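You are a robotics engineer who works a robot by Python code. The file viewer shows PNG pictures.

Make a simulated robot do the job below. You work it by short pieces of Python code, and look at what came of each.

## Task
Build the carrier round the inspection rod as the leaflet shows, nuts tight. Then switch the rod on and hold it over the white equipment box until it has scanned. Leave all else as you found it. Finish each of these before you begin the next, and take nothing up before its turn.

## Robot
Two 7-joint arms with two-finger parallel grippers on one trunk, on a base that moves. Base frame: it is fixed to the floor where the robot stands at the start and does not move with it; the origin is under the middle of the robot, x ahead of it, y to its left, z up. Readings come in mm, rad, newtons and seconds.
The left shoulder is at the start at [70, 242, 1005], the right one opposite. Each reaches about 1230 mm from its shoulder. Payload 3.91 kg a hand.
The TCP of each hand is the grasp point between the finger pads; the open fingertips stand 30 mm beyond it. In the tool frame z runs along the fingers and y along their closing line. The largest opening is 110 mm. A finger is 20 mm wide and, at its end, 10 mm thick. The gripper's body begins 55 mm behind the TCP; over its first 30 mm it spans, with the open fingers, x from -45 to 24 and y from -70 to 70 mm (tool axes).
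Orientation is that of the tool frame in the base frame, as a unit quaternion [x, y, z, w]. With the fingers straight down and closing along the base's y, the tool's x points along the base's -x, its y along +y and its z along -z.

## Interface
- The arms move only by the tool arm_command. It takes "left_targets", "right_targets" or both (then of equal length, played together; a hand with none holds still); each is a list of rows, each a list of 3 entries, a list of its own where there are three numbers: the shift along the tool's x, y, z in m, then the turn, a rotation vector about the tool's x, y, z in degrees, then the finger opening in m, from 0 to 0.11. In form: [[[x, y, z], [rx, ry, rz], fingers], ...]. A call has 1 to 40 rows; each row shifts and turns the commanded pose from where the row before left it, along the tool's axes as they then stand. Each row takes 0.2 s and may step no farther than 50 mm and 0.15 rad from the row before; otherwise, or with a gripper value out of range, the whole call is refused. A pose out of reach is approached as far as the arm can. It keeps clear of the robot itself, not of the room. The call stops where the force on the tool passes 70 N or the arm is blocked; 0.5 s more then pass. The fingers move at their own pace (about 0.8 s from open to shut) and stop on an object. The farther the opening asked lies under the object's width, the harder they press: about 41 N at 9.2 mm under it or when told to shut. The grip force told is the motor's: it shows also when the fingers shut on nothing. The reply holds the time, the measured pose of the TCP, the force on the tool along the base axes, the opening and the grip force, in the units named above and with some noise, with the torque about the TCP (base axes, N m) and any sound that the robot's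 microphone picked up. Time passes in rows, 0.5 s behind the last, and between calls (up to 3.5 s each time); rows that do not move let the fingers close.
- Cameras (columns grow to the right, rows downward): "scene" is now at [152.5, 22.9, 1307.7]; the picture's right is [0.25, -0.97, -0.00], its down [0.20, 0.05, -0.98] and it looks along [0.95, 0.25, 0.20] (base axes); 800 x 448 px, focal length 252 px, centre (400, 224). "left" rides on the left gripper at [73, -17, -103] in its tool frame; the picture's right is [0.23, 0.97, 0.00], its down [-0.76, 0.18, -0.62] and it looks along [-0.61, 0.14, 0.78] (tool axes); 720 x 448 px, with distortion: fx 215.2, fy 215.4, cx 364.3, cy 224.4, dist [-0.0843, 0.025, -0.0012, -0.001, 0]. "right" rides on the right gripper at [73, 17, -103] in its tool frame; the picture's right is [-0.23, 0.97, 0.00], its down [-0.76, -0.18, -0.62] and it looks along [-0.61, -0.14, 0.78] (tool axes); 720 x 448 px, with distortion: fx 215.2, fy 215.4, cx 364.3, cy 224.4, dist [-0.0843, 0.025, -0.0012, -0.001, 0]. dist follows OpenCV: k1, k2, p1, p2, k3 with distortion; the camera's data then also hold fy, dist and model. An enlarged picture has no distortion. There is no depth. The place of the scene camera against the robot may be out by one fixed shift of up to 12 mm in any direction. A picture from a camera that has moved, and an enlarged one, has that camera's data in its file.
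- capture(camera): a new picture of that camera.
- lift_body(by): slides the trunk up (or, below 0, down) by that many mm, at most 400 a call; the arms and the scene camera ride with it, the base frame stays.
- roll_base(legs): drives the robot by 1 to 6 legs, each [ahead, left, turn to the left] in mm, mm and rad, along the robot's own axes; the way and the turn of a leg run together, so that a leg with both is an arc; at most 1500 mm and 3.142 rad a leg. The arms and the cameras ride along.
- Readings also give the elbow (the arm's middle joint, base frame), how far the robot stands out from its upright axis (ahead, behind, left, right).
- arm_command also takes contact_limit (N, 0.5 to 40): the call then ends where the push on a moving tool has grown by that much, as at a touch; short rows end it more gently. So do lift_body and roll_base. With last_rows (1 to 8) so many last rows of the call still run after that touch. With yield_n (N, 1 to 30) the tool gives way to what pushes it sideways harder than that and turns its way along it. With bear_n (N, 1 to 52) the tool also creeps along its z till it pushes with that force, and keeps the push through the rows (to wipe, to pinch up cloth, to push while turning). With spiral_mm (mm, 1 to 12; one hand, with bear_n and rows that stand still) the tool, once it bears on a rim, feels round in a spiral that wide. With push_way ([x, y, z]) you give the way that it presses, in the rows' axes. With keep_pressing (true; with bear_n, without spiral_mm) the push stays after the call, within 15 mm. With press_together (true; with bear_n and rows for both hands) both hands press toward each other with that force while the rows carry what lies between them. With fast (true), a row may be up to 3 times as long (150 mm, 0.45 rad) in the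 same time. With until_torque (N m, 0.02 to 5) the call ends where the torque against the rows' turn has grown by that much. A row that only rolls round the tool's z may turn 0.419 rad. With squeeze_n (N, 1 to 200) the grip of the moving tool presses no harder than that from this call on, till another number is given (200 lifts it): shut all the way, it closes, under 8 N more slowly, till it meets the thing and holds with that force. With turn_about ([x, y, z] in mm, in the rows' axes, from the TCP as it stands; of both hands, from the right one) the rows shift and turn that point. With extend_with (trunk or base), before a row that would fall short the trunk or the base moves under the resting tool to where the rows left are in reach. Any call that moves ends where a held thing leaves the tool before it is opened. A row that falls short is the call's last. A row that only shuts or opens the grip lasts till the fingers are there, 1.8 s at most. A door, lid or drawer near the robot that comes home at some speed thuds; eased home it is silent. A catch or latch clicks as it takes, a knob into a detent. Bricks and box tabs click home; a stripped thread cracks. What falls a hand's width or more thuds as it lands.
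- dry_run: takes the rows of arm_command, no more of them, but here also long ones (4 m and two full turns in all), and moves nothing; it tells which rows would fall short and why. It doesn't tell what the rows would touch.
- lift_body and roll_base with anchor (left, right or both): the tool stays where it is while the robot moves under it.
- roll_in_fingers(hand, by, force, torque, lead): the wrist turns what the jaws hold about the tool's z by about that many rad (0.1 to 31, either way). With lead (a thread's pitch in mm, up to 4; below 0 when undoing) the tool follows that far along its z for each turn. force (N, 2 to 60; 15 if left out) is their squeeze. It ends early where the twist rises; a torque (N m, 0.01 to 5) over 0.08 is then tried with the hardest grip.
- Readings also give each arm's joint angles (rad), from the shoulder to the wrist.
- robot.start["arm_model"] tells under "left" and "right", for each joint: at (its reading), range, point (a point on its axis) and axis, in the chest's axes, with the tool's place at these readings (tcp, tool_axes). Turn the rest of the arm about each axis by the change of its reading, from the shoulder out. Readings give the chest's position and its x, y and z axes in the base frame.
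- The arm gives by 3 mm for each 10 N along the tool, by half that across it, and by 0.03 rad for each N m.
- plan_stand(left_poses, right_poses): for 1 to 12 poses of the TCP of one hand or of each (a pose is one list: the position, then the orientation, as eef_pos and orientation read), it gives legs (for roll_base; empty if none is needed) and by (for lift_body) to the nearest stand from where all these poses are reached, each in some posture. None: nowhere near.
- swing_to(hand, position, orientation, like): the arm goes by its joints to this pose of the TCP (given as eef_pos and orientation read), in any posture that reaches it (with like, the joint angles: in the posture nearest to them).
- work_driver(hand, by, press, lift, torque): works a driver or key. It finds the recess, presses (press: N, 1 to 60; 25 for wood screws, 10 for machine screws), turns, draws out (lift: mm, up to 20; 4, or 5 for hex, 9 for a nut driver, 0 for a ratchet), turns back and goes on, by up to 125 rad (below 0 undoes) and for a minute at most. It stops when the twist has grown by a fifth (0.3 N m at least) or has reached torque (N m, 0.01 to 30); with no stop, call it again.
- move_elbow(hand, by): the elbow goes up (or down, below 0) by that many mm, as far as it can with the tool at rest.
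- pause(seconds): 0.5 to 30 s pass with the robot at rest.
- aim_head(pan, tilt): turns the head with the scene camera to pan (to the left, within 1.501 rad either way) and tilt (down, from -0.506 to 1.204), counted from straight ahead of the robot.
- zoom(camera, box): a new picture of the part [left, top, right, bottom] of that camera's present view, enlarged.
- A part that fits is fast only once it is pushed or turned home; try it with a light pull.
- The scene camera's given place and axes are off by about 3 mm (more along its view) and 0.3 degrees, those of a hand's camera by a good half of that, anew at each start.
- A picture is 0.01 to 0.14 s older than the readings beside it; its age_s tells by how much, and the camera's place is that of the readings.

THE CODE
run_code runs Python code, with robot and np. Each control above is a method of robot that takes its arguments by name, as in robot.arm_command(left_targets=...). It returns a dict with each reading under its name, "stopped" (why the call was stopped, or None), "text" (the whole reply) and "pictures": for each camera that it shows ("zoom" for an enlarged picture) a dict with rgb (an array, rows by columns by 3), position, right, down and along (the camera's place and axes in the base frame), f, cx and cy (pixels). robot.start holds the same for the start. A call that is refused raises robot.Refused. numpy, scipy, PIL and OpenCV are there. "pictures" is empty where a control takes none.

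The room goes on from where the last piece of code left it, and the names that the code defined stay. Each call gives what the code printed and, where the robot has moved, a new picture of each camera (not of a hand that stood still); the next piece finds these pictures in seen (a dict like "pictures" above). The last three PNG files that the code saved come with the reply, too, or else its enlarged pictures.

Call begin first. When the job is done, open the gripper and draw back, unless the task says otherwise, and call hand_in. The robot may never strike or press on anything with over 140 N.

Request:
begin()

```text
The code runs in /workdir/runs/start0.
time: 0.0
left_eef_pos: [837.8, 261.7, 1330.2]
left_orientation: [0.0, 1.0, 0.001, -0.001]
left_ft_force: [0.1, -0.4, 0.3]
left_wrist_torque: [-0.02, 0.01, 0.03]
left_finger_gap: 110.2
left_grasp_force: 0.0
left_joint angles: [2.239, 0.559, -1.695, 1.127, -1.145, 2.011, -2.512]
left_elbow: [448.5, 499.0, 1298.2]
right_eef_pos: [563.7, -307.2, 1380.8]
right_orientation: [0.001, 1.0, 0.0, 0.0]
right_ft_force: [-0.2, -0.1, -0.3]
right_wrist_torque: [-0.02, -0.02, 0.0]
right_finger_gap: 110.0
right_grasp_force: 0.0
right_joint angles: [2.669, 0.86, -1.888, 1.681, -0.801, 2.014, -2.257]
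right_elbow: [253.7, -629.0, 1336.0]
trunk travel left (down, up): [-450.0, 490.0]
robot x, y, heading: [-0.6, 1.9, -0.003]
stands out: [906.0, 270.0, 584.0, 724.0]
chest position: [8.7, -0.3, 1004.6]
chest axes: [[1.0, 0.0, -0.0085], [0.0, 1.0, 0.0008], [0.0085, -0.0008, 1.0]]
head pan, tilt: [0.257, -0.213]
at 0 s; pictures: scene, right, left
```

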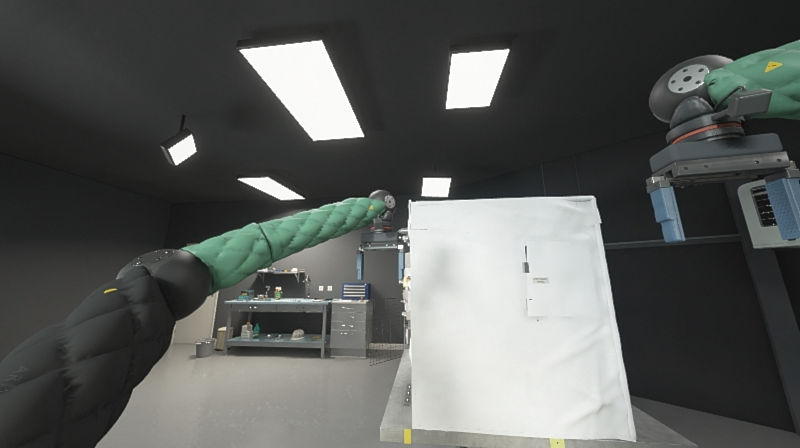

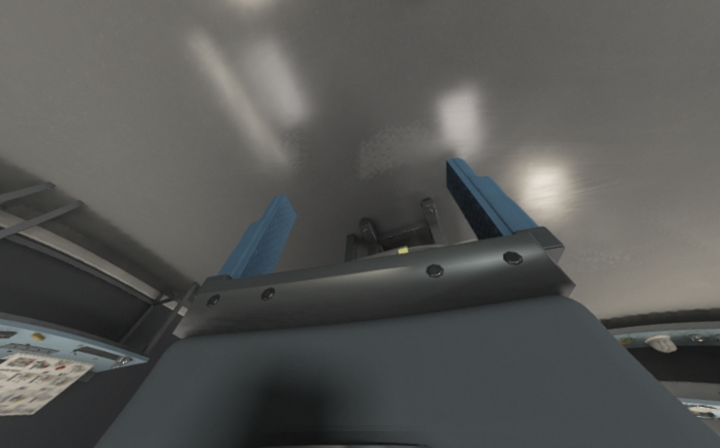

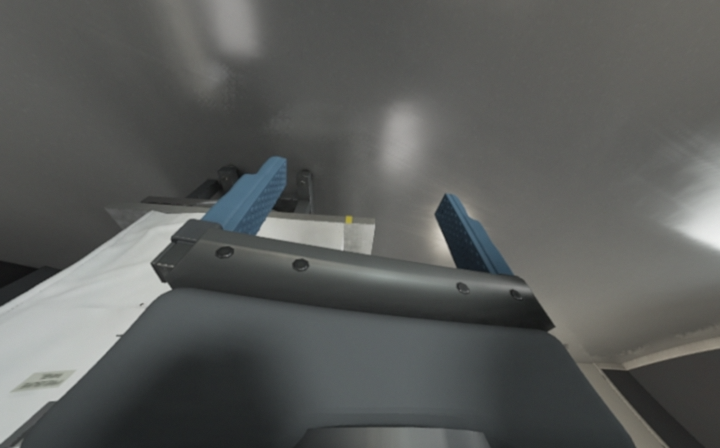

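```python
from PIL import Image
print(robot.start.keys())
print(robot.start['arm_model'])
def save(p,name): Image.fromarray(p['rgb']).save(name)
ims=[]
for pan,tilt in [(1.4,0.3),(0,0.4),(-1.4,0.3)]:
    r=robot.aim_head(pan=pan,tilt=tilt)
    print(r['pictures'].keys())
    p=robot.capture(camera='scene')['pictures']['scene']
    save(p,f'h{len(ims)}.png'); ims.append(p)
    print({k:v for k,v in p.items() if k!='rgb'})
print(r['text'])
```

```text
dict_keys(['stopped', 'text', 'time', 'left_eef_pos', 'left_orientation', 'left_ft_force', 'left_wrist_torque', 'left_finger_gap', 'left_grasp_force', 'left_joint angles', 'left_elbow', 'right_eef_pos', 'right_orientation', 'right_ft_force', 'right_wrist_torque', 'right_finger_gap', 'right_grasp_force', 'right_joint angles', 'right_elbow', 'trunk travel left (down, up)', 'robot x, y, heading', 'stands out', 'chest position', 'chest axes', 'head pan, tilt', 'pictures', 'arm_model'])
{'left': {'at': [2.23891, 0.55833, -1.69506, 1.12731, -1.14511, 2.01114, -2.51153], 'range': [[-1.15192, 2.96706], [-0.40143, 2.56563], [-2.56563, 2.56563], [0.03491, 2.51327], [-2.86234, 2.86234], [-2.00713, 2.00713], [-3.00197, 3.00197]], 'point': [[61.4, 156.7, 1.1], [61.4, 243.3, 1.1], [168.7, 329.3, 87.2], [437.2, 498.8, 296.7], [567.2, 444.9, 380.8], [813.0, 264.1, 529.6], [813.9, 264.1, 474.6]], 'axis': [[0.0, -1.0, 0.0008], [-0.6262, 0.0006, 0.7797], [-0.6613, -0.5302, -0.5306], [0.5701, 0.1044, -0.8149], [-0.724, 0.5326, -0.4383], [0.589, 0.8081, 0.0089], [-0.016, 0.0007, 0.9999]], 'slides': [False, False, False, False, False, False, False], 'tcp': [816.1, 264.0, 339.6], 'tool_axes': [[-0.9999, -0.0001, -0.016], [-0.0001, 1.0, -0.0007], [0.016, -0.0007, -0.9999]]}, 'right': {'at': [2.66931, 0.86115, -1.88827, 1.68162, -0.80058, 2.01341, -2.25671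], 'range': [[-1.15192, 2.96706], [-0.40143, 2.56563], [-2.56563, 2.56563], [0.03491, 2.51327], [-2.86234, 2.86234], [-2.00713, 2.00713], [-3.00197, 3.00197]], 'point': [[61.4, -155.0, 1.4], [61.4, -241.7, 1.5], [108.7, -364.7, 96.1], [241.4, -628.7, 335.7], [345.0, -542.4, 429.0], [537.0, -304.9, 577.3], [537.9, -305.0, 522.3]], 'axis': [[0.0, -1.0, 0.0008], [0.8944, -0.0004, -0.4473], [0.2914, -0.7581, 0.5834], [-0.7438, 0.2039, 0.6366], [0.5656, 0.6995, 0.4368], [-0.7735, 0.6336, -0.013], [0.0161, -0.0009, -0.9999]], 'slides': [False, False, False, False, False, False, False], 'tcp': [540.0, -305.1, 387.3], 'tool_axes': [[-0.9999, 0.0003, -0.0161], [0.0003, 1.0, -0.0009], [0.0161, -0.0009, -0.9999]]}}
dict_keys([])
{'position': array([  78.7,  102.3, 1256.2]), 'right': array([ 0.9851, -0.172 , -0.0085]), 'down': array([-0.059 , -0.2904, -0.9551]), 'along': array([ 0.1618,  0.9413, -0.2962]), 'f': 251.6, 'cx': 400.0, 'cy': 224.0, 'age_s': 0.025}
dict_keys([])
{'position': array([ 1.6430e+02, -1.0000e+00,  1.2452e+03]), 'right': array([ 9.e-04, -1.e+00, -8.e-04]), 'down': array([-3.957e-01,  4.000e-04, -9.184e-01]), 'along': array([ 0.9184,  0.0011, -0.3957]), 'f': 251.6, 'cx': 400.0, 'cy': 224.0, 'age_s': 0.045}
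dict_keys([])
{'position': array([  78.5, -104.4, 1256.2]), 'right': array([-0.9855, -0.1697,  0.0082]), 'down': array([-0.0581,  0.291 , -0.955 ]), 'along': array([ 0.1597, -0.9416, -0.2966]), 'f': 251.6, 'cx': 400.0, 'cy': 224.0, 'age_s': 0.033}
time: 5.6
left_eef_pos: [837.7, 262.0, 1330.0]
left_orientation: [0.0, 1.0, 0.001, -0.001]
left_ft_force: [-0.7, -0.1, 0.4]
left_wrist_torque: [-0.01, 0.01, 0.01]
left_finger_gap: 110.2
left_grasp_force: 0.1
left_joint angles: [2.239, 0.559, -1.695, 1.127, -1.145, 2.012, -2.512]
left_elbow: [448.5, 499.0, 1298.2]
right_eef_pos: [563.8, -306.9, 1380.7]
right_orientation: [0.001, 1.0, 0.0, 0.0]
right_ft_force: [-0.2, -0.1, 0.1]
right_wrist_torque: [-0.01, 0.01, -0.03]
right_finger_gap: 110.0
right_grasp_force: 0.1
right_joint angles: [2.669, 0.86, -1.888, 1.681, -0.799, 2.014, -2.257]
right_elbow: [253.7, -629.0, 1336.0]
trunk travel left (down, up): [-450.0, 490.0]
robot x, y, heading: [-0.6, 1.9, -0.003]
stands out: [906.0, 270.0, 584.0, 724.0]
chest position: [8.7, -0.4, 1004.6]
chest axes: [[1.0, 0.0, -0.0085], [0.0, 1.0, 0.0009], [0.0085, -0.0009, 1.0]]
head pan, tilt: [-1.4, 0.298]
at 6 s; pictures: scene, h0.png, h1.png, h2.png
```

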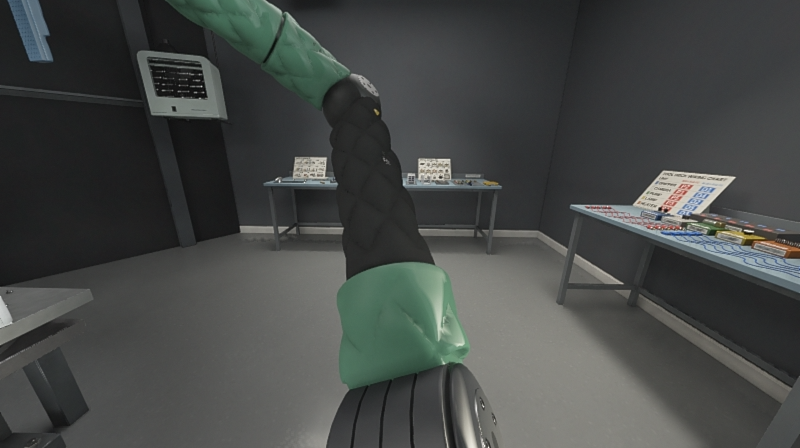

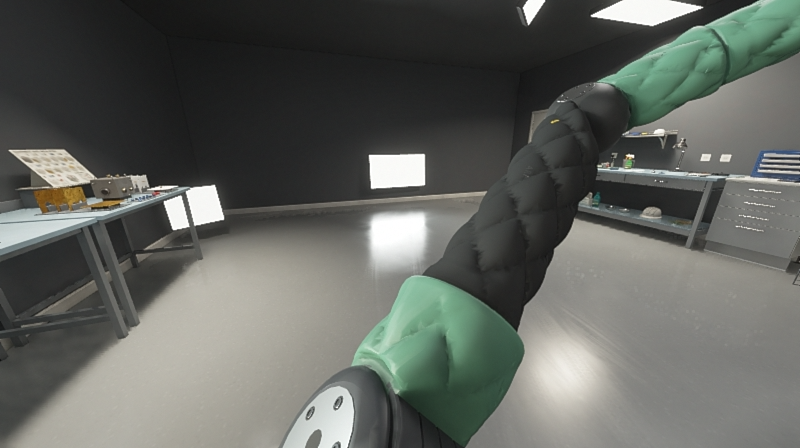

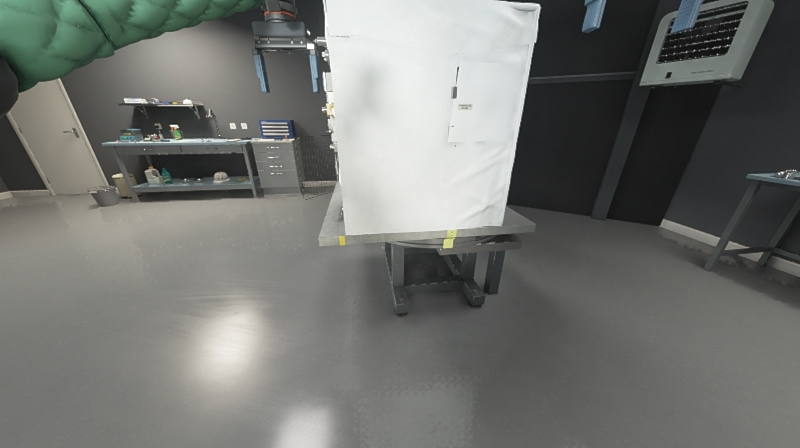

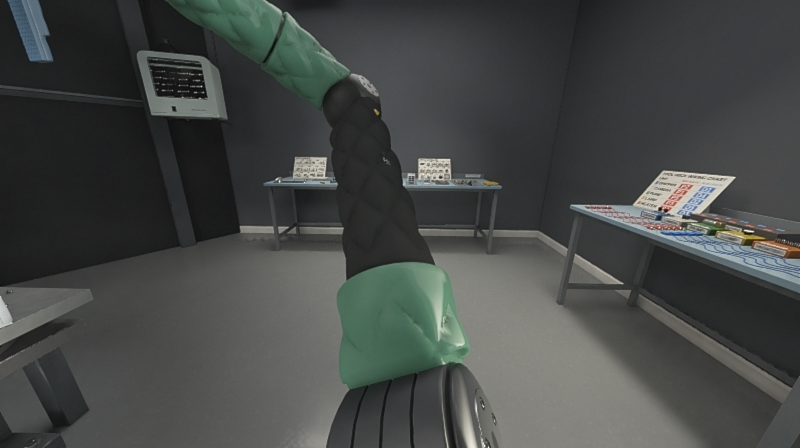

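```python
def zoom(cam,box,name=None):
    p=robot.zoom(camera=cam,box=box)['pictures']['zoom']
    if name: save(p,name)
    return p
a=zoom('scene',[255,135,375,205],'z0.png')
b=zoom('scene',[390,135,510,205],'z1.png')
c=zoom('scene',[560,150,800,290],'z2.png')
print(a['rgb'].shape,{k:v for k,v in a.items() if k!='rgb'})
```

```text
(448, 800, 3) {'position': array([  78.5, -104.4, 1256.2]), 'right': array([-0.9855, -0.1697,  0.0082]), 'down': array([-0.0581,  0.291 , -0.955 ]), 'along': array([ 0.1597, -0.9416, -0.2966]), 'f': 1610.3, 'cx': 944.0, 'cy': 569.6, 'age_s': 0.033}
at 6 s; pictures: z0.png, z1.png, z2.png
```

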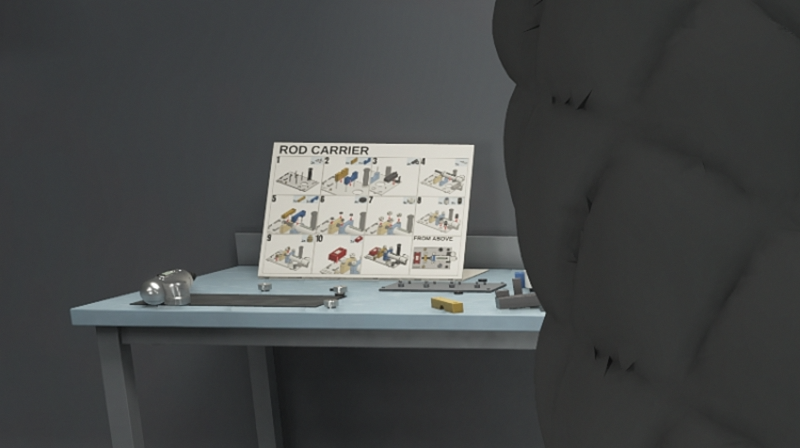

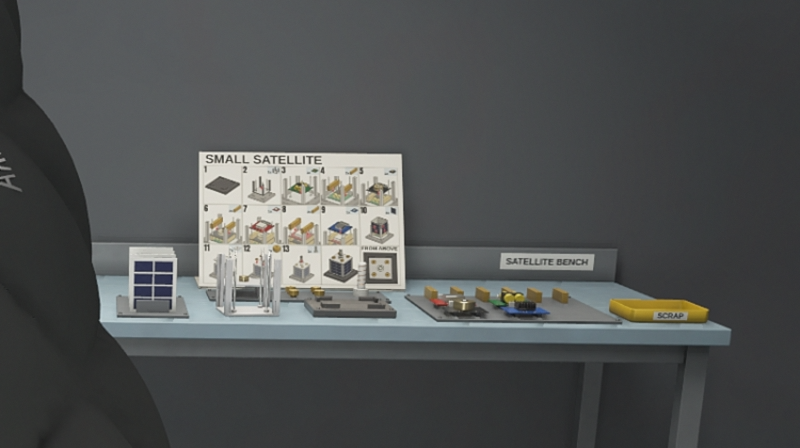

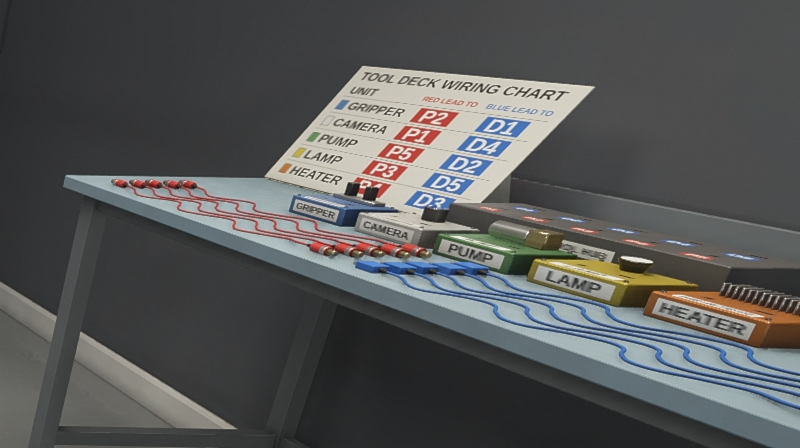

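```python
import cv2
from scipy.spatial.transform import Rotation as Rot
np.set_printoptions(precision=3,suppress=True,linewidth=150)
def ray(p,u,v):
    if p.get('dist') is not None:
        K=np.array([[p['f'],0,p['cx']],[0,p.get('fy',p['f']),p['cy']],[0,0,1.]])
        xy=cv2.undistortPointsIter(np.array([[[u,v]]],float),K,np.array(p['dist'],float),None,None,(3,100,1e-9))[0,0]
        x,y=xy
    else:
        x=(u-p['cx'])/p['f']; y=(v-p['cy'])/p.get('fy',p['f'])
    d=x*np.array(p['right'])+y*np.array(p['down'])+np.array(p['along'])
    return np.array(p['position'],float),d/np.linalg.norm(d)
def onz(p,u,v,z):
    o,d=ray(p,u,v); return o+d*(z-o[2])/d[2]
def proj(p,X):
    X=np.atleast_2d(np.array(X,float))-np.array(p['position'])
    c=np.stack([X@np.array(p['right']),X@np.array(p['down']),X@np.array(p['along'])],1)
    if p.get('dist') is not None:
        K=np.array([[p['f'],0,p['cx']],[0,p.get('fy',p['f']),p['cy']],[0,0,1.]])
        uv=cv2.projectPoints(c,np.zeros(3),np.zeros(3),K,np.array(p['dist'],float))[0][:,0]
    else:
        uv=np.stack([p['cx']+p['f']*c[:,0]/c[:,2],p['cy']+p.get('fy',p['f'])*c[:,1]/c[:,2]],1)
    return uv.squeeze()
def tri(obs):
    A=np.zeros((3,3));b=np.zeros(3);rs=[]
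    for p,u,v in obs:
        o,d=ray(p,u,v);M=np.eye(3)-np.outer(d,d);A+=M;b+=M@o;rs.append((o,d,M))
    X=np.linalg.solve(A,b)
    return X,[round(float(np.linalg.norm(M@(X-o))),2) for o,d,M in rs]
p=ims[2]
for uv in [(277,250),(490,253),(298,236),(477,238),(560,304),(633,306),(240,233),(540,238),(77,420)]:
    print(uv,onz(p,*uv,0))
for z in (750,800,850,900):
    print(z,onz(p,264,183,z),onz(p,502,186,z),onz(p,571,206,z))
print({k:v for k,v in robot.start['pictures']['left'].items() if k!='rgb'})
p=ims[1]
for uv in [(402,314),(477,306),(492,293)]:
    print(uv,onz(p,*uv,0))
for z in (550,600,650,700):
    print(z,onz(p,319,238,z),onz(p,536,225,z))
```

```text
(277, 250) [ 2077.734 -2711.095     0.   ]
(490, 253) [ -542.287 -3118.598     0.   ]
(298, 236) [ 2101.872 -3227.597     0.   ]
(477, 238) [ -446.571 -3640.203     0.   ]
(560, 304) [ -946.408 -2124.712     0.   ]
(633, 306) [-1536.876 -2205.37      0.   ]
(240, 233) [ 3011.079 -3182.584     0.   ]
(540, 238) [-1347.75  -3815.878     0.   ]
(77, 420) [1727.332 -698.445    0.   ]
750 [ 2521.872 -3228.074   750.   ] [ -706.252 -3685.42    750.   ] [-1071.484 -2554.107   750.   ]
800 [ 2280.527 -2919.533   800.   ] [ -628.738 -3331.705   800.   ] [ -957.894 -2312.136   800.   ]
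850 [ 2039.183 -2610.991   850.   ] [ -551.224 -2977.989   850.   ] [ -844.304 -2070.166   850.   ]
900 [ 1797.838 -2302.45    900.   ] [ -473.71  -2624.273   900.   ] [ -730.714 -1828.196   900.   ]
{'position': array([ 767.3,  244. , 1432.1]), 'right': array([-0.227,  0.974,  0.001]), 'down': array([0.762, 0.177, 0.623]), 'along': array([ 0.606,  0.142, -0.782]), 'f': 215.2, 'cx': 364.3, 'cy': 224.4, 'fy': 215.4, 'dist': array([-0.084,  0.025, -0.001, -0.001,  0.   ]), 'model': 'radial', 'age_s': 0.013}
(402, 314) [1499.995  -12.53     0.   ]
(477, 306) [1578.652 -546.908    0.   ]
(492, 293) [1721.543 -701.482    0.   ]
550 [1559.371  501.955  550.   ] [1759.458 -939.055  550.   ]
600 [1459.035  465.782  600.   ] [1644.731 -871.588  600.   ]
650 [1358.699  429.608  650.   ] [1530.005 -804.122  650.   ]
700 [1258.363  393.435  700.   ] [1415.278 -736.655  700.   ]
at 6 s; pictures: none, as the robot has not moved
```

```python
def st(r,hands=('left','right')):
    print('t',r['time'],'stopped:',r['stopped'],'base',r['robot x, y, heading'],'trunk',r['trunk travel left (down, up)'])
    for h in hands:
        print(' ',h,np.array(r[h+'_eef_pos']),np.array(r[h+'_orientation']),'F',np.array(r[h+'_ft_force']),'T',np.array(r[h+'_wrist_torque']),'gap',r[h+'_finger_gap'],'g',r[h+'_grasp_force'])
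robot.aim_head(pan=0,tilt=0.4)
r=robot.roll_base(legs=[[0,0,-1.427],[1000,0,0],[850,0,0],[0,900,0]])
print(r['text'])
```

```text
time: 32.9
left_eef_pos: [1511.9, -2500.2, 1329.9]
left_orientation: [0.659, 0.752, 0.002, 0.0]
left_ft_force: [0.3, -0.2, 0.2]
left_wrist_torque: [0.0, -0.06, -0.01]
left_finger_gap: 110.2
left_grasp_force: 0.0
left_joint angles: [2.239, 0.559, -1.695, 1.127, -1.145, 2.012, -2.512]
left_elbow: [1693.4, -2085.0, 1296.8]
right_eef_pos: [910.1, -2302.7, 1381.4]
right_orientation: [0.658, 0.753, 0.001, 0.001]
right_ft_force: [0.5, 0.0, 0.5]
right_wrist_torque: [0.02, 0.02, 0.0]
right_finger_gap: 110.0
right_grasp_force: 0.0
right_joint angles: [2.669, 0.86, -1.888, 1.681, -0.799, 2.014, -2.257]
right_elbow: [551.3, -2038.3, 1336.0]
trunk travel left (down, up): [-450.0, 490.0]
robot x, y, heading: [1142.2, -1705.0, -1.44]
stands out: [906.0, 270.0, 584.0, 725.0]
chest position: [1140.9, -1711.2, 1004.9]
chest axes: [[0.1327, -0.9911, -0.0085], [0.9912, 0.1327, 0.0013], [-0.0002, -0.0086, 1.0]]
head pan, tilt: [0.0, 0.4]
at 33 s; pictures: scene, right, left
```

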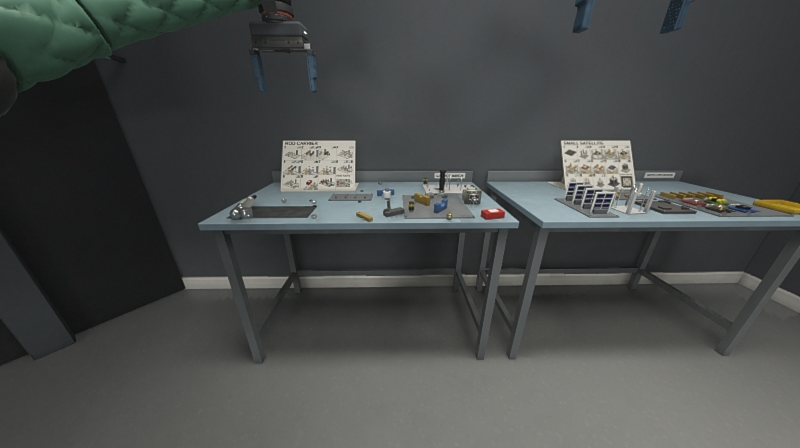

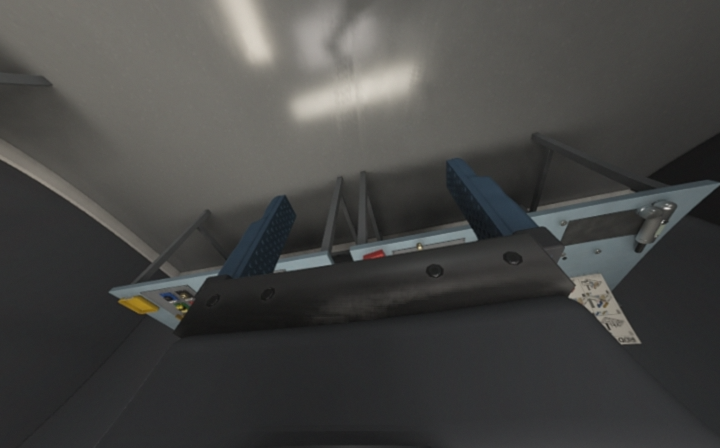

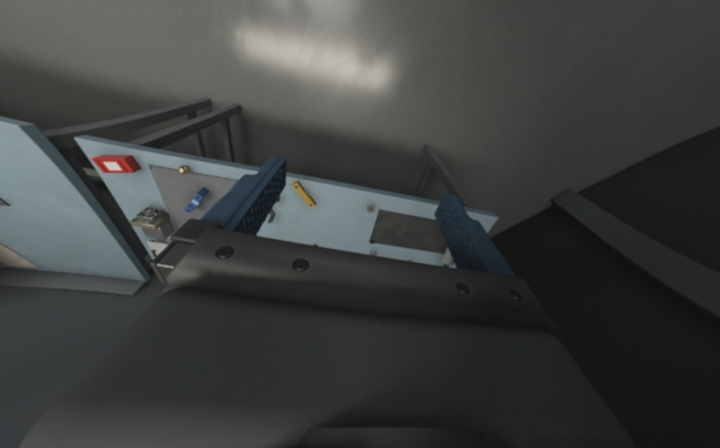

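```python
p=seen['scene']; s1=p
for uv in [(257,362),(481,359),(513,359)]:
    print(uv,onz(p,*uv,0))
for z in (800,830,850,870):
    print(z,onz(p,198,224,z),onz(p,519,222,z),onz(p,272,183,z),onz(p,474,182,z))
a=zoom('scene',[265,130,375,200],'z0.png')
b=zoom('scene',[360,155,520,235],'z1.png')
c=zoom('scene',[210,165,370,235],'z2.png')
```

```text
(257, 362) [ 2069.651 -2722.637     0.   ]
(481, 359) [  846.082 -2902.987     0.   ]
(513, 359) [  669.828 -2926.272     0.   ]
800 [ 2191.136 -2769.476   800.   ] [  765.662 -2977.922   800.   ] [ 2303.068 -3499.826   800.   ] [  867.011 -3712.957   800.   ]
830 [ 2121.675 -2708.635   830.   ] [  792.301 -2903.028   830.   ] [ 2226.061 -3389.747   830.   ] [  886.817 -3588.511   830.   ]
850 [ 2075.368 -2668.074   850.   ] [  810.06  -2853.099   850.   ] [ 2174.723 -3316.362   850.   ] [  900.021 -3505.546   850.   ]
870 [ 2029.061 -2627.514   870.   ] [  827.819 -2803.17    870.   ] [ 2123.385 -3242.977   870.   ] [  913.225 -3422.582   870.   ]
at 33 s; pictures: z0.png, z1.png, z2.png
```

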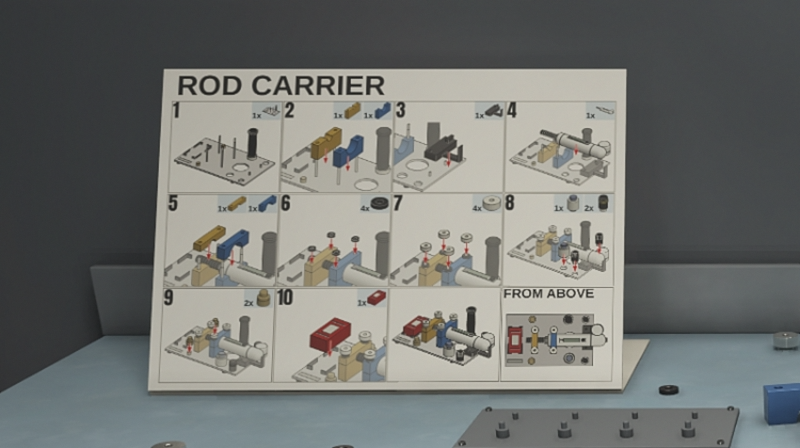

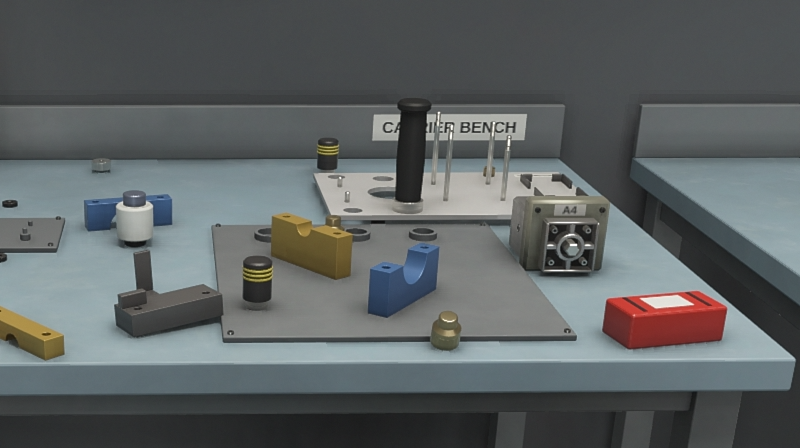

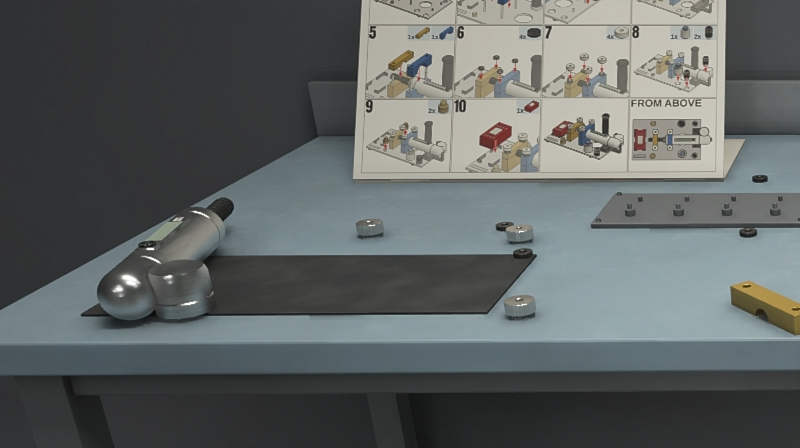

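```python
r=robot.roll_base(legs=[[0,230,0.013],[620,0,0]])
st(r)
robot.aim_head(pan=0,tilt=0.4)
```

```text
t 40.3 stopped: None base [1458.9, -2298.1, -1.434] trunk [-450.0, 490.0]
  left [ 1834.9 -3088.6  1329.7] [0.656 0.755 0.001 0.   ] F [ 0.3 -0.2 -1.2] T [-0.01  0.   -0.01] gap 110.2 g 0.1
  right [ 1234.1 -2896.7  1381.7] [0.657 0.754 0.002 0.   ] F [ 0.5 -0.2  0.3] T [-0.01 -0.01 -0.01] gap 110.0 g 0.2
at 41 s; pictures: scene, right, left
```

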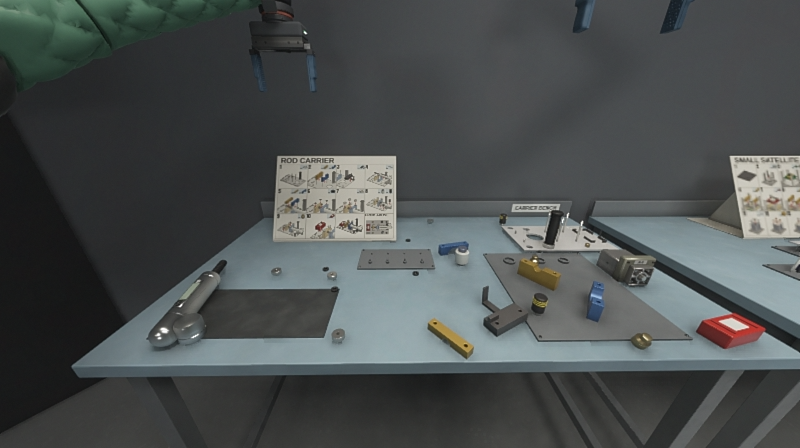

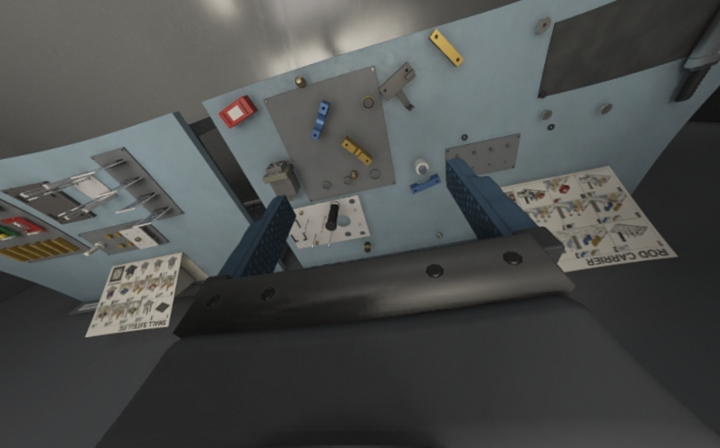

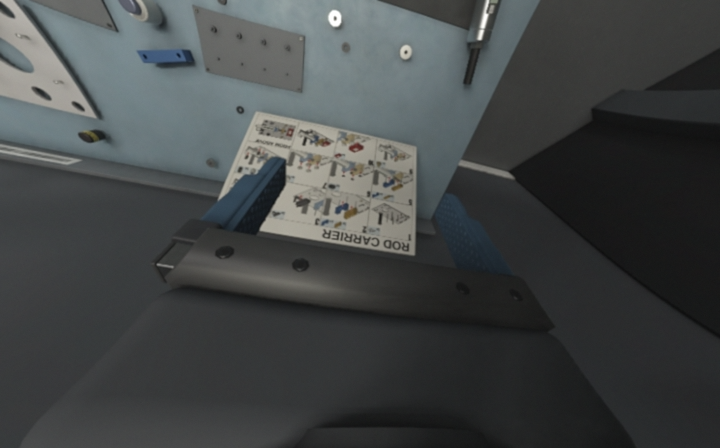

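```python
s2=seen['scene']; l2=seen['left']; r2=seen['right']
a=zoom('scene',[270,160,403,235],'z0.png')
b=zoom('scene',[490,195,660,290],'z1.png')
c=zoom('scene',[420,250,660,370],'z2.png')
# table corners by triangulation
print(tri([(s1,198,224),(s2,72,366)]))
print(tri([(s1,272,183),(s2,262,217)]))
print(tri([(s1,282.5,140.5),(s2,277,156)]),tri([(s1,355.5,140.5),(s2,396,156)]),tri([(s1,280,191),(s2,273,241)]),tri([(s1,355,191),(s2,396,241)]))
```

```text
(array([ 2090.496, -2681.361,   843.424]), [0.04, 0.04])
(array([ 2249.634, -3424.259,   820.419]), [0.53, 0.53])
(array([ 2078.85 , -3362.683,  1103.588]), [1.24, 1.24]) (array([ 1621.536, -3361.624,  1110.494]), [1.54, 1.54]) (array([ 2028.887, -3169.039,   844.02 ]), [2.79, 2.79]) (array([ 1602.252, -3223.536,   845.217]), [0.79, 0.79])
at 41 s; pictures: z0.png, z1.png, z2.png
```

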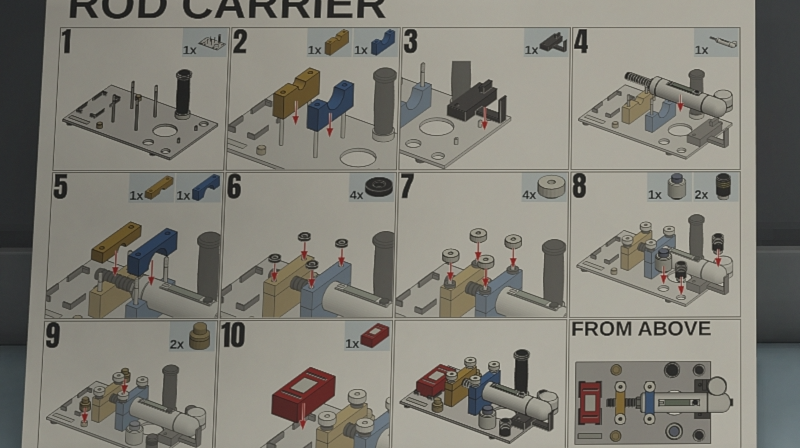

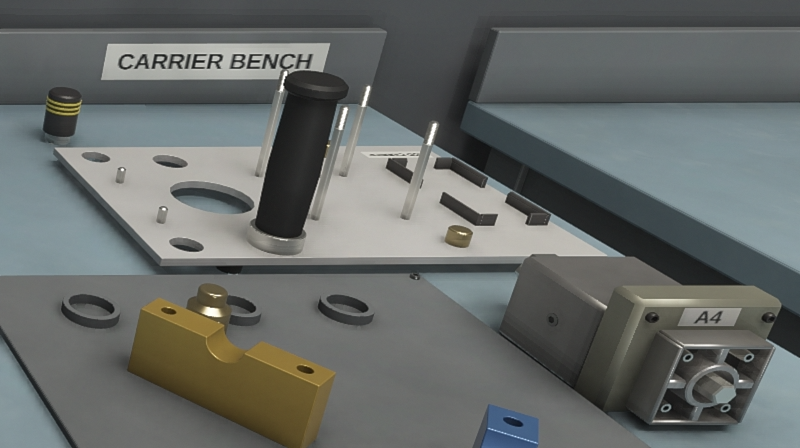

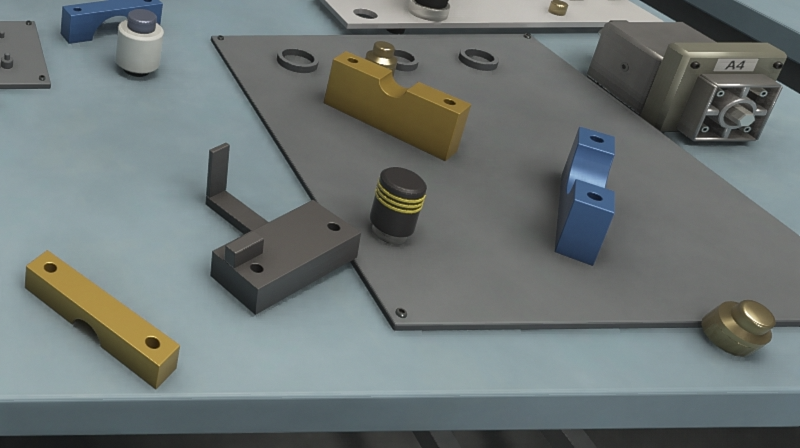

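```python
c=robot.capture(camera='left'); print(c.keys()); print(c['text'])
TH=-1.427
RT=Rot.from_euler('z',TH).as_matrix()
OT=np.array([2090.,-2681.,0.])
def T2B(p): return OT+np.array(p,float)@RT.T
def B2T(p): return (np.array(p,float)-OT)@RT
D0=np.diag([-1.,1,-1])
def Rdown(yaw=0,pitch=0,roll=0):
    # in table frame; pitch>0 tilts the fingers toward +heading
    return Rot.from_euler('ZYX',[yaw,-pitch,roll],degrees=True).as_matrix()@D0
LAST={'r':r}
GAP={'left':0.11,'right':0.11}
def upd(r):
    if 'left_eef_pos' in r: LAST['r']=r
    return r
def pose(h,r=None):
    r=r or LAST['r']
    return B2T(r[h+'_eef_pos']),RT.T@Rot.from_quat(r[h+'_orientation']).as_matrix()
def ypr(R):
    e=Rot.from_matrix(R@D0).as_euler('ZYX',degrees=True); return np.array([e[0],-e[1],e[2]])
def st(r=None,hands=('left','right')):
    r=r or LAST['r']
    b=r['robot x, y, heading']
    print('t',r['time'],'stopped:',r['stopped'],'baseT',B2T([b[0],b[1],0])[:2].round(1),round(b[2]-TH,3),'trunk',r['trunk travel left (down, up)'])
    for h in hands:
        p,R=pose(h,r)
        print(' ',h,p.round(1),'ypr',ypr(R).round(1),'F',(np.array(r[h+'_ft_force'])@RT).round(1),'T',(np.array(r[h+'_wrist_torque'])@RT).round(2),'gap',r[h+'_finger_gap'],'g',r[h+'_grasp_force'],'q',np.array(r[h+'_joint angles']).round(2))
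def mkrows(p0,R0,wps,step=40,rstep=0.13):
    rows=[]
    for p1,R1,g in wps:
        p1=np.array(p1,float)
        rv=Rot.from_matrix(R0.T@R1).as_rotvec()
        n=int(max(1,np.ceil(np.linalg.norm(p1-p0)/step-1e-9),np.ceil(np.linalg.norm(rv)/rstep-1e-9)))
        Rc=R0
        for i in range(n):
            d=Rc.T@((p1-p0)/n)/1000
            rows.append([d.tolist(),np.degrees(rv/n).tolist(),float(g)])
            Rc=Rc@Rot.from_rotvec(rv/n).as_matrix()
        p0,R0=p1,R1
    return rows
def dry(h,p,R,**kw):
    p0,R0=pose(h)
    rows=mkrows(p0,R0,[(p,R,GAP[h])],step=100,rstep=0.3)
    r=robot.dry_run(**{h+'_targets':rows}); print(r['text']); return r
def TP(p):
    q=dict(p); q['position']=B2T(p['position'])
    for k in ('right','down','along'): q[k]=np.array(p[k])@RT
    return q
st()
print(B2T([1832,-3279,976]))
CAML=np.array([73,-17,-103.]);CAMR=np.array([73,17,-103.])
R=Rdown(0,40); cp=B2T([1832,-3279,976])+np.array([-252,0,160]); tp=cp-R@CAML; print(tp)
dry('left',tp,R)
```

```text
dict_keys(['stopped', 'text', 'taken', 'pictures'])
taken
t 40.3 stopped: None baseT [-469.4 -569.7] -0.007 trunk [-450.0, 490.0]
  left [ 366.8 -310.9 1329.7] ypr [-0.2 -0.1  0.1] F [ 0.2  0.3 -1.2] T [-0.   -0.01 -0.01] gap 110.2 g 0.1 q [ 2.24  0.56 -1.7   1.13 -1.14  2.01 -2.51]
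  right [  90.8 -878.  1381.7] ypr [-0.4 -0.2  0.2] F [0.3 0.5 0.3] T [ 0.01 -0.01 -0.01] gap 110.0 g 0.2 q [ 2.67  0.86 -1.89  1.68 -0.8   2.01 -2.26]
[ 554.856 -341.031  976.   ]
[ 424.985 -324.031 1104.021]
every row is in reach
at 41 s; pictures: scene
```

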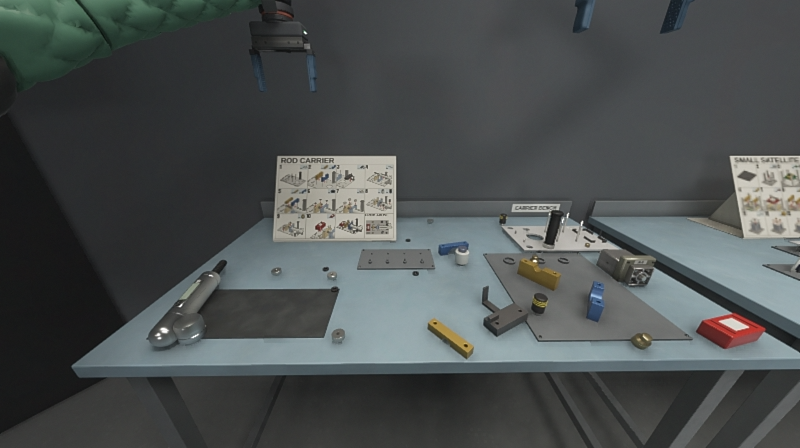

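```python
def cmd(h,rows,**kw):
    r=None
    for i in range(0,len(rows),40):
        r=upd(robot.arm_command(**{h+'_targets':rows[i:i+40]},**kw))
        GAP[h]=rows[min(i+39,len(rows)-1)][2]
        if r['stopped']: print('STOP:',r['stopped']); break
    return r
def go(h,p=None,R=None,g=None,step=40,rstep=0.13,**kw):
    p0,R0=pose(h)
    if p is None: p=p0
    if R is None: R=R0
    if g is None: g=GAP[h]
    return cmd(h,mkrows(p0,R0,[(p,R,g)],step,rstep),**kw)
def path(h,wps,step=40,rstep=0.13,**kw):
    p0,R0=pose(h)
    wps=[(w[0],w[1],w[2] if len(w)>2 else GAP[h]) for w in wps]
    return cmd(h,mkrows(p0,R0,wps,step,rstep),**kw)
def cap(cam): return TP(robot.capture(camera=cam)['pictures'][cam])
def zoom(cam,box,name=None):
    p=robot.zoom(camera=cam,box=[float(x) for x in box])['pictures']['zoom']
    if name: save(p,name)
    return TP(p)
r=go('left',tp,R); print(r['text']); st()
```

```text
time: 43.8
left_eef_pos: [1831.2, -3146.8, 1101.8]
left_orientation: [0.616, 0.709, -0.227, 0.257]
left_ft_force: [0.2, -1.3, 0.3]
left_wrist_torque: [0.02, -0.01, 0.02]
left_finger_gap: 110.2
left_grasp_force: 0.1
left_joint angles: [2.098, 0.812, -1.819, 1.717, -1.758, 1.216, -2.183]
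left_elbow: [2120.8, -2625.2, 1195.3]
right_eef_pos: [1233.3, -2896.0, 1381.3]
right_orientation: [0.657, 0.754, 0.002, 0.0]
right_ft_force: [0.8, 0.1, 0.4]
right_wrist_torque: [0.02, 0.01, 0.03]
right_finger_gap: 110.0
right_grasp_force: 0.1
right_joint angles: [2.669, 0.86, -1.887, 1.679, -0.799, 2.014, -2.257]
right_elbow: [871.6, -2632.7, 1339.1]
left joints allow a turn about the tool's z of: [0.698, -5.236]
trunk travel left (down, up): [-450.0, 490.0]
robot x, y, heading: [1458.8, -2297.9, -1.434]
stands out: [922.0, 270.0, 702.0, 723.0]
chest position: [1460.6, -2303.9, 1003.0]
chest axes: [[0.1385, -0.9903, -0.0081], [0.9904, 0.1385, 0.0003], [0.0008, -0.0081, 1.0]]
head pan, tilt: [0.0, 0.4]
t 43.8 stopped: None baseT [-469.6 -569.8] -0.007 trunk [-450.0, 490.0]
  left [ 423.9 -322.9 1101.8] ypr [-0.1 40.1 -0.4] F [1.3 0.  0.3] T [0.01 0.02 0.02] gap 110.2 g 0.1 q [ 2.1   0.81 -1.82  1.72 -1.76  1.22 -2.18]
  right [  90.  -878.7 1381.3] ypr [-0.4 -0.2  0.2] F [0.  0.8 0.4] T [-0.01  0.02  0.03] gap 110.0 g 0.1 q [ 2.67  0.86 -1.89  1.68 -0.8   2.01 -2.26]
at 44 s; pictures: scene, left
```

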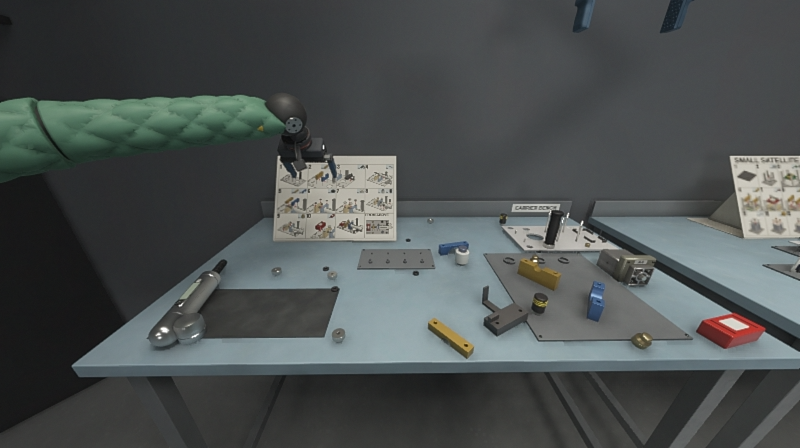

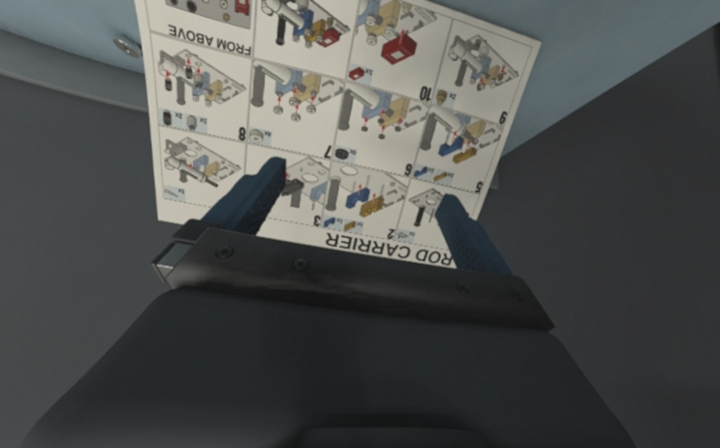

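```python
S1,S2,L2,R2=TP(s1),TP(s2),TP(l2),TP(r2)
L3=TP(seen['left'])
BL=tri([(S2,273,241),(L3,542,41),(L2,417,146)]);TR=tri([(S2,396,156),(L3,158,220)]);TL=tri([(S2,277,156),(L2,415,255)]);BR=tri([(S2,396,241),(L2,257,112)])
print(BL,TR,TL,BR)
def warp(p,o,ex,ey,w,hh,res):
    # image with columns along ex and rows along ey from o; res px per mm
    us=np.arange(int(w*res))/res; vs=np.arange(int(hh*res))/res
    U,V=np.meshgrid(us,vs)
    X=np.array(o)+U[...,None]*np.array(ex)+V[...,None]*np.array(ey)
    uv=proj(p,X.reshape(-1,3)).reshape(U.shape+(2,)).astype(np.float32)
    return cv2.remap(p['rgb'],uv[...,0]-PO,uv[...,1]-PO,cv2.INTER_CUBIC)
PO=0.5
def zoom_pts(cam,pts,full=None,name=None,pad=2):
    full=full or cap(cam)
    uv=proj(full,pts).reshape(-1,2); H,W=full['rgb'].shape[:2]
    l,t=uv.min(0)-pad; rr,b=uv.max(0)+pad
    l=max(l,0);t=max(t,0);rr=min(rr,W);b=min(b,H)
    return zoom(cam,[l,t,rr,b],name)
LO=TL[0]; LX=np.array([0,-1.,0]); LY=BL[0]-TL[0]; LY[1]=0; LH=np.linalg.norm(LY); LY/=LH; print(LH, TL[0][1]-TR[0][1])
def panel(cam,i,j,full=None):
    o=LO+LX*(5+j*103.5)+LY*(33+i*90)
    w,hh=112,98
    z=zoom_pts(cam,[o,o+LX*w,o+LY*hh,o+LX*w+LY*hh],full)
    return warp(z,o,LX,LY,w,hh,6)
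def sv(a,name): Image.fromarray(a).save(name)
sv(np.hstack([panel('left',1,0,L3),panel('left',1,1,L3)]),'p0.png')
sv(np.hstack([panel('left',1,2,L3),panel('left',1,3,L3)]),'p1.png')
sv(np.hstack([panel('left',2,0,L3),panel('left',2,1,L3)]),'p2.png')
```

```text
(array([ 448.513, -147.156,  856.796]), [0.59, 1.91, 2.44]) (array([ 600.92 , -561.732, 1113.222]), [0.47, 0.47]) (array([ 599.023, -144.71 , 1113.698]), [0.02, 0.02]) (array([ 452.51 , -562.251,  853.858]), [1.12, 1.12])
297.7445348604779 417.0219280406758
at 44 s; pictures: p0.png, p1.png, p2.png
```

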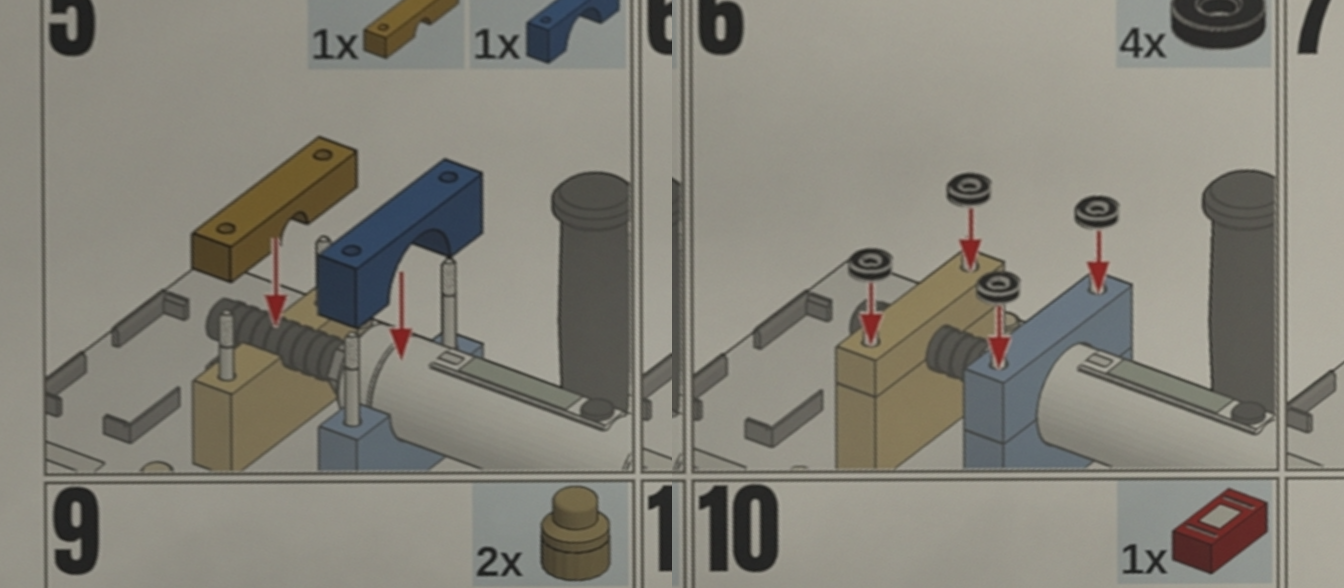

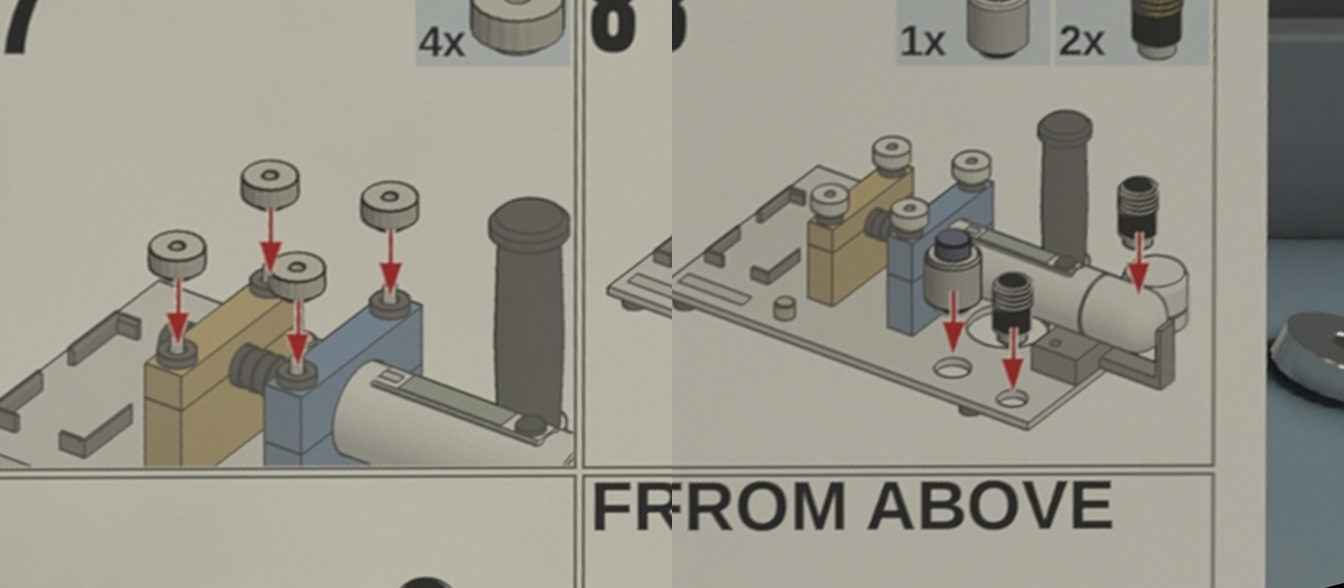

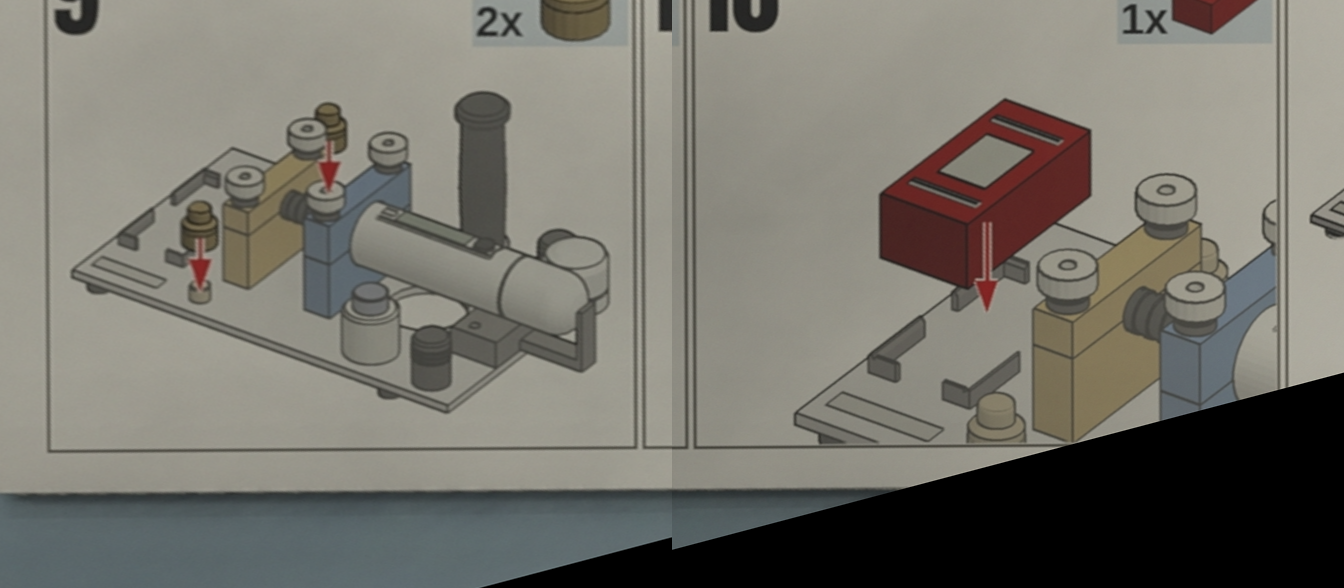

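```python
def panel(cam,i,j,full=None,res=6):
    o=LO+LX*(8+j*99)+LY*(27+i*86.5)
    w,hh=106,94
    z=zoom_pts(cam,[o,o+LX*w,o+LY*hh,o+LX*w+LY*hh],full)
    return warp(z,o,LX,LY,w,hh,res)
go('left',tp+[45,0,85],R)
F=cap('left')
sv(np.hstack([panel('left',0,0,F),panel('left',0,1,F)]),'p0.png')
sv(np.hstack([panel('left',0,2,F),panel('left',0,3,F)]),'p1.png')
go('left',tp+[-25,-100,-25],Rdown(0,28))
F=cap('left')
sv(np.hstack([panel('left',2,2,F,7),panel('left',2,3,F,7)]),'p2.png')
st()
```

```text
t 47.1 stopped: None baseT [-469.6 -569.7] -0.007 trunk [-450.0, 490.0]
  left [ 401.4 -423.6 1076.7] ypr [-0.  27.8  0.3] F [-0.2 -0.2 -0.3] T [ 0.    0.01 -0.06] gap 110.2 g 0.0 q [ 2.08  0.66 -1.81  1.68 -1.59  1.35 -2.12]
  right [  90.2 -879.2 1381. ] ypr [-0.2 -0.2  0.2] F [-0.7  0.2  0.3] T [-0.06 -0.02  0.02] gap 110.0 g 0.1 q [ 2.67  0.86 -1.89  1.68 -0.8   2.01 -2.26]
at 47 s; pictures: scene, left, p0.png, p1.png, p2.png
```

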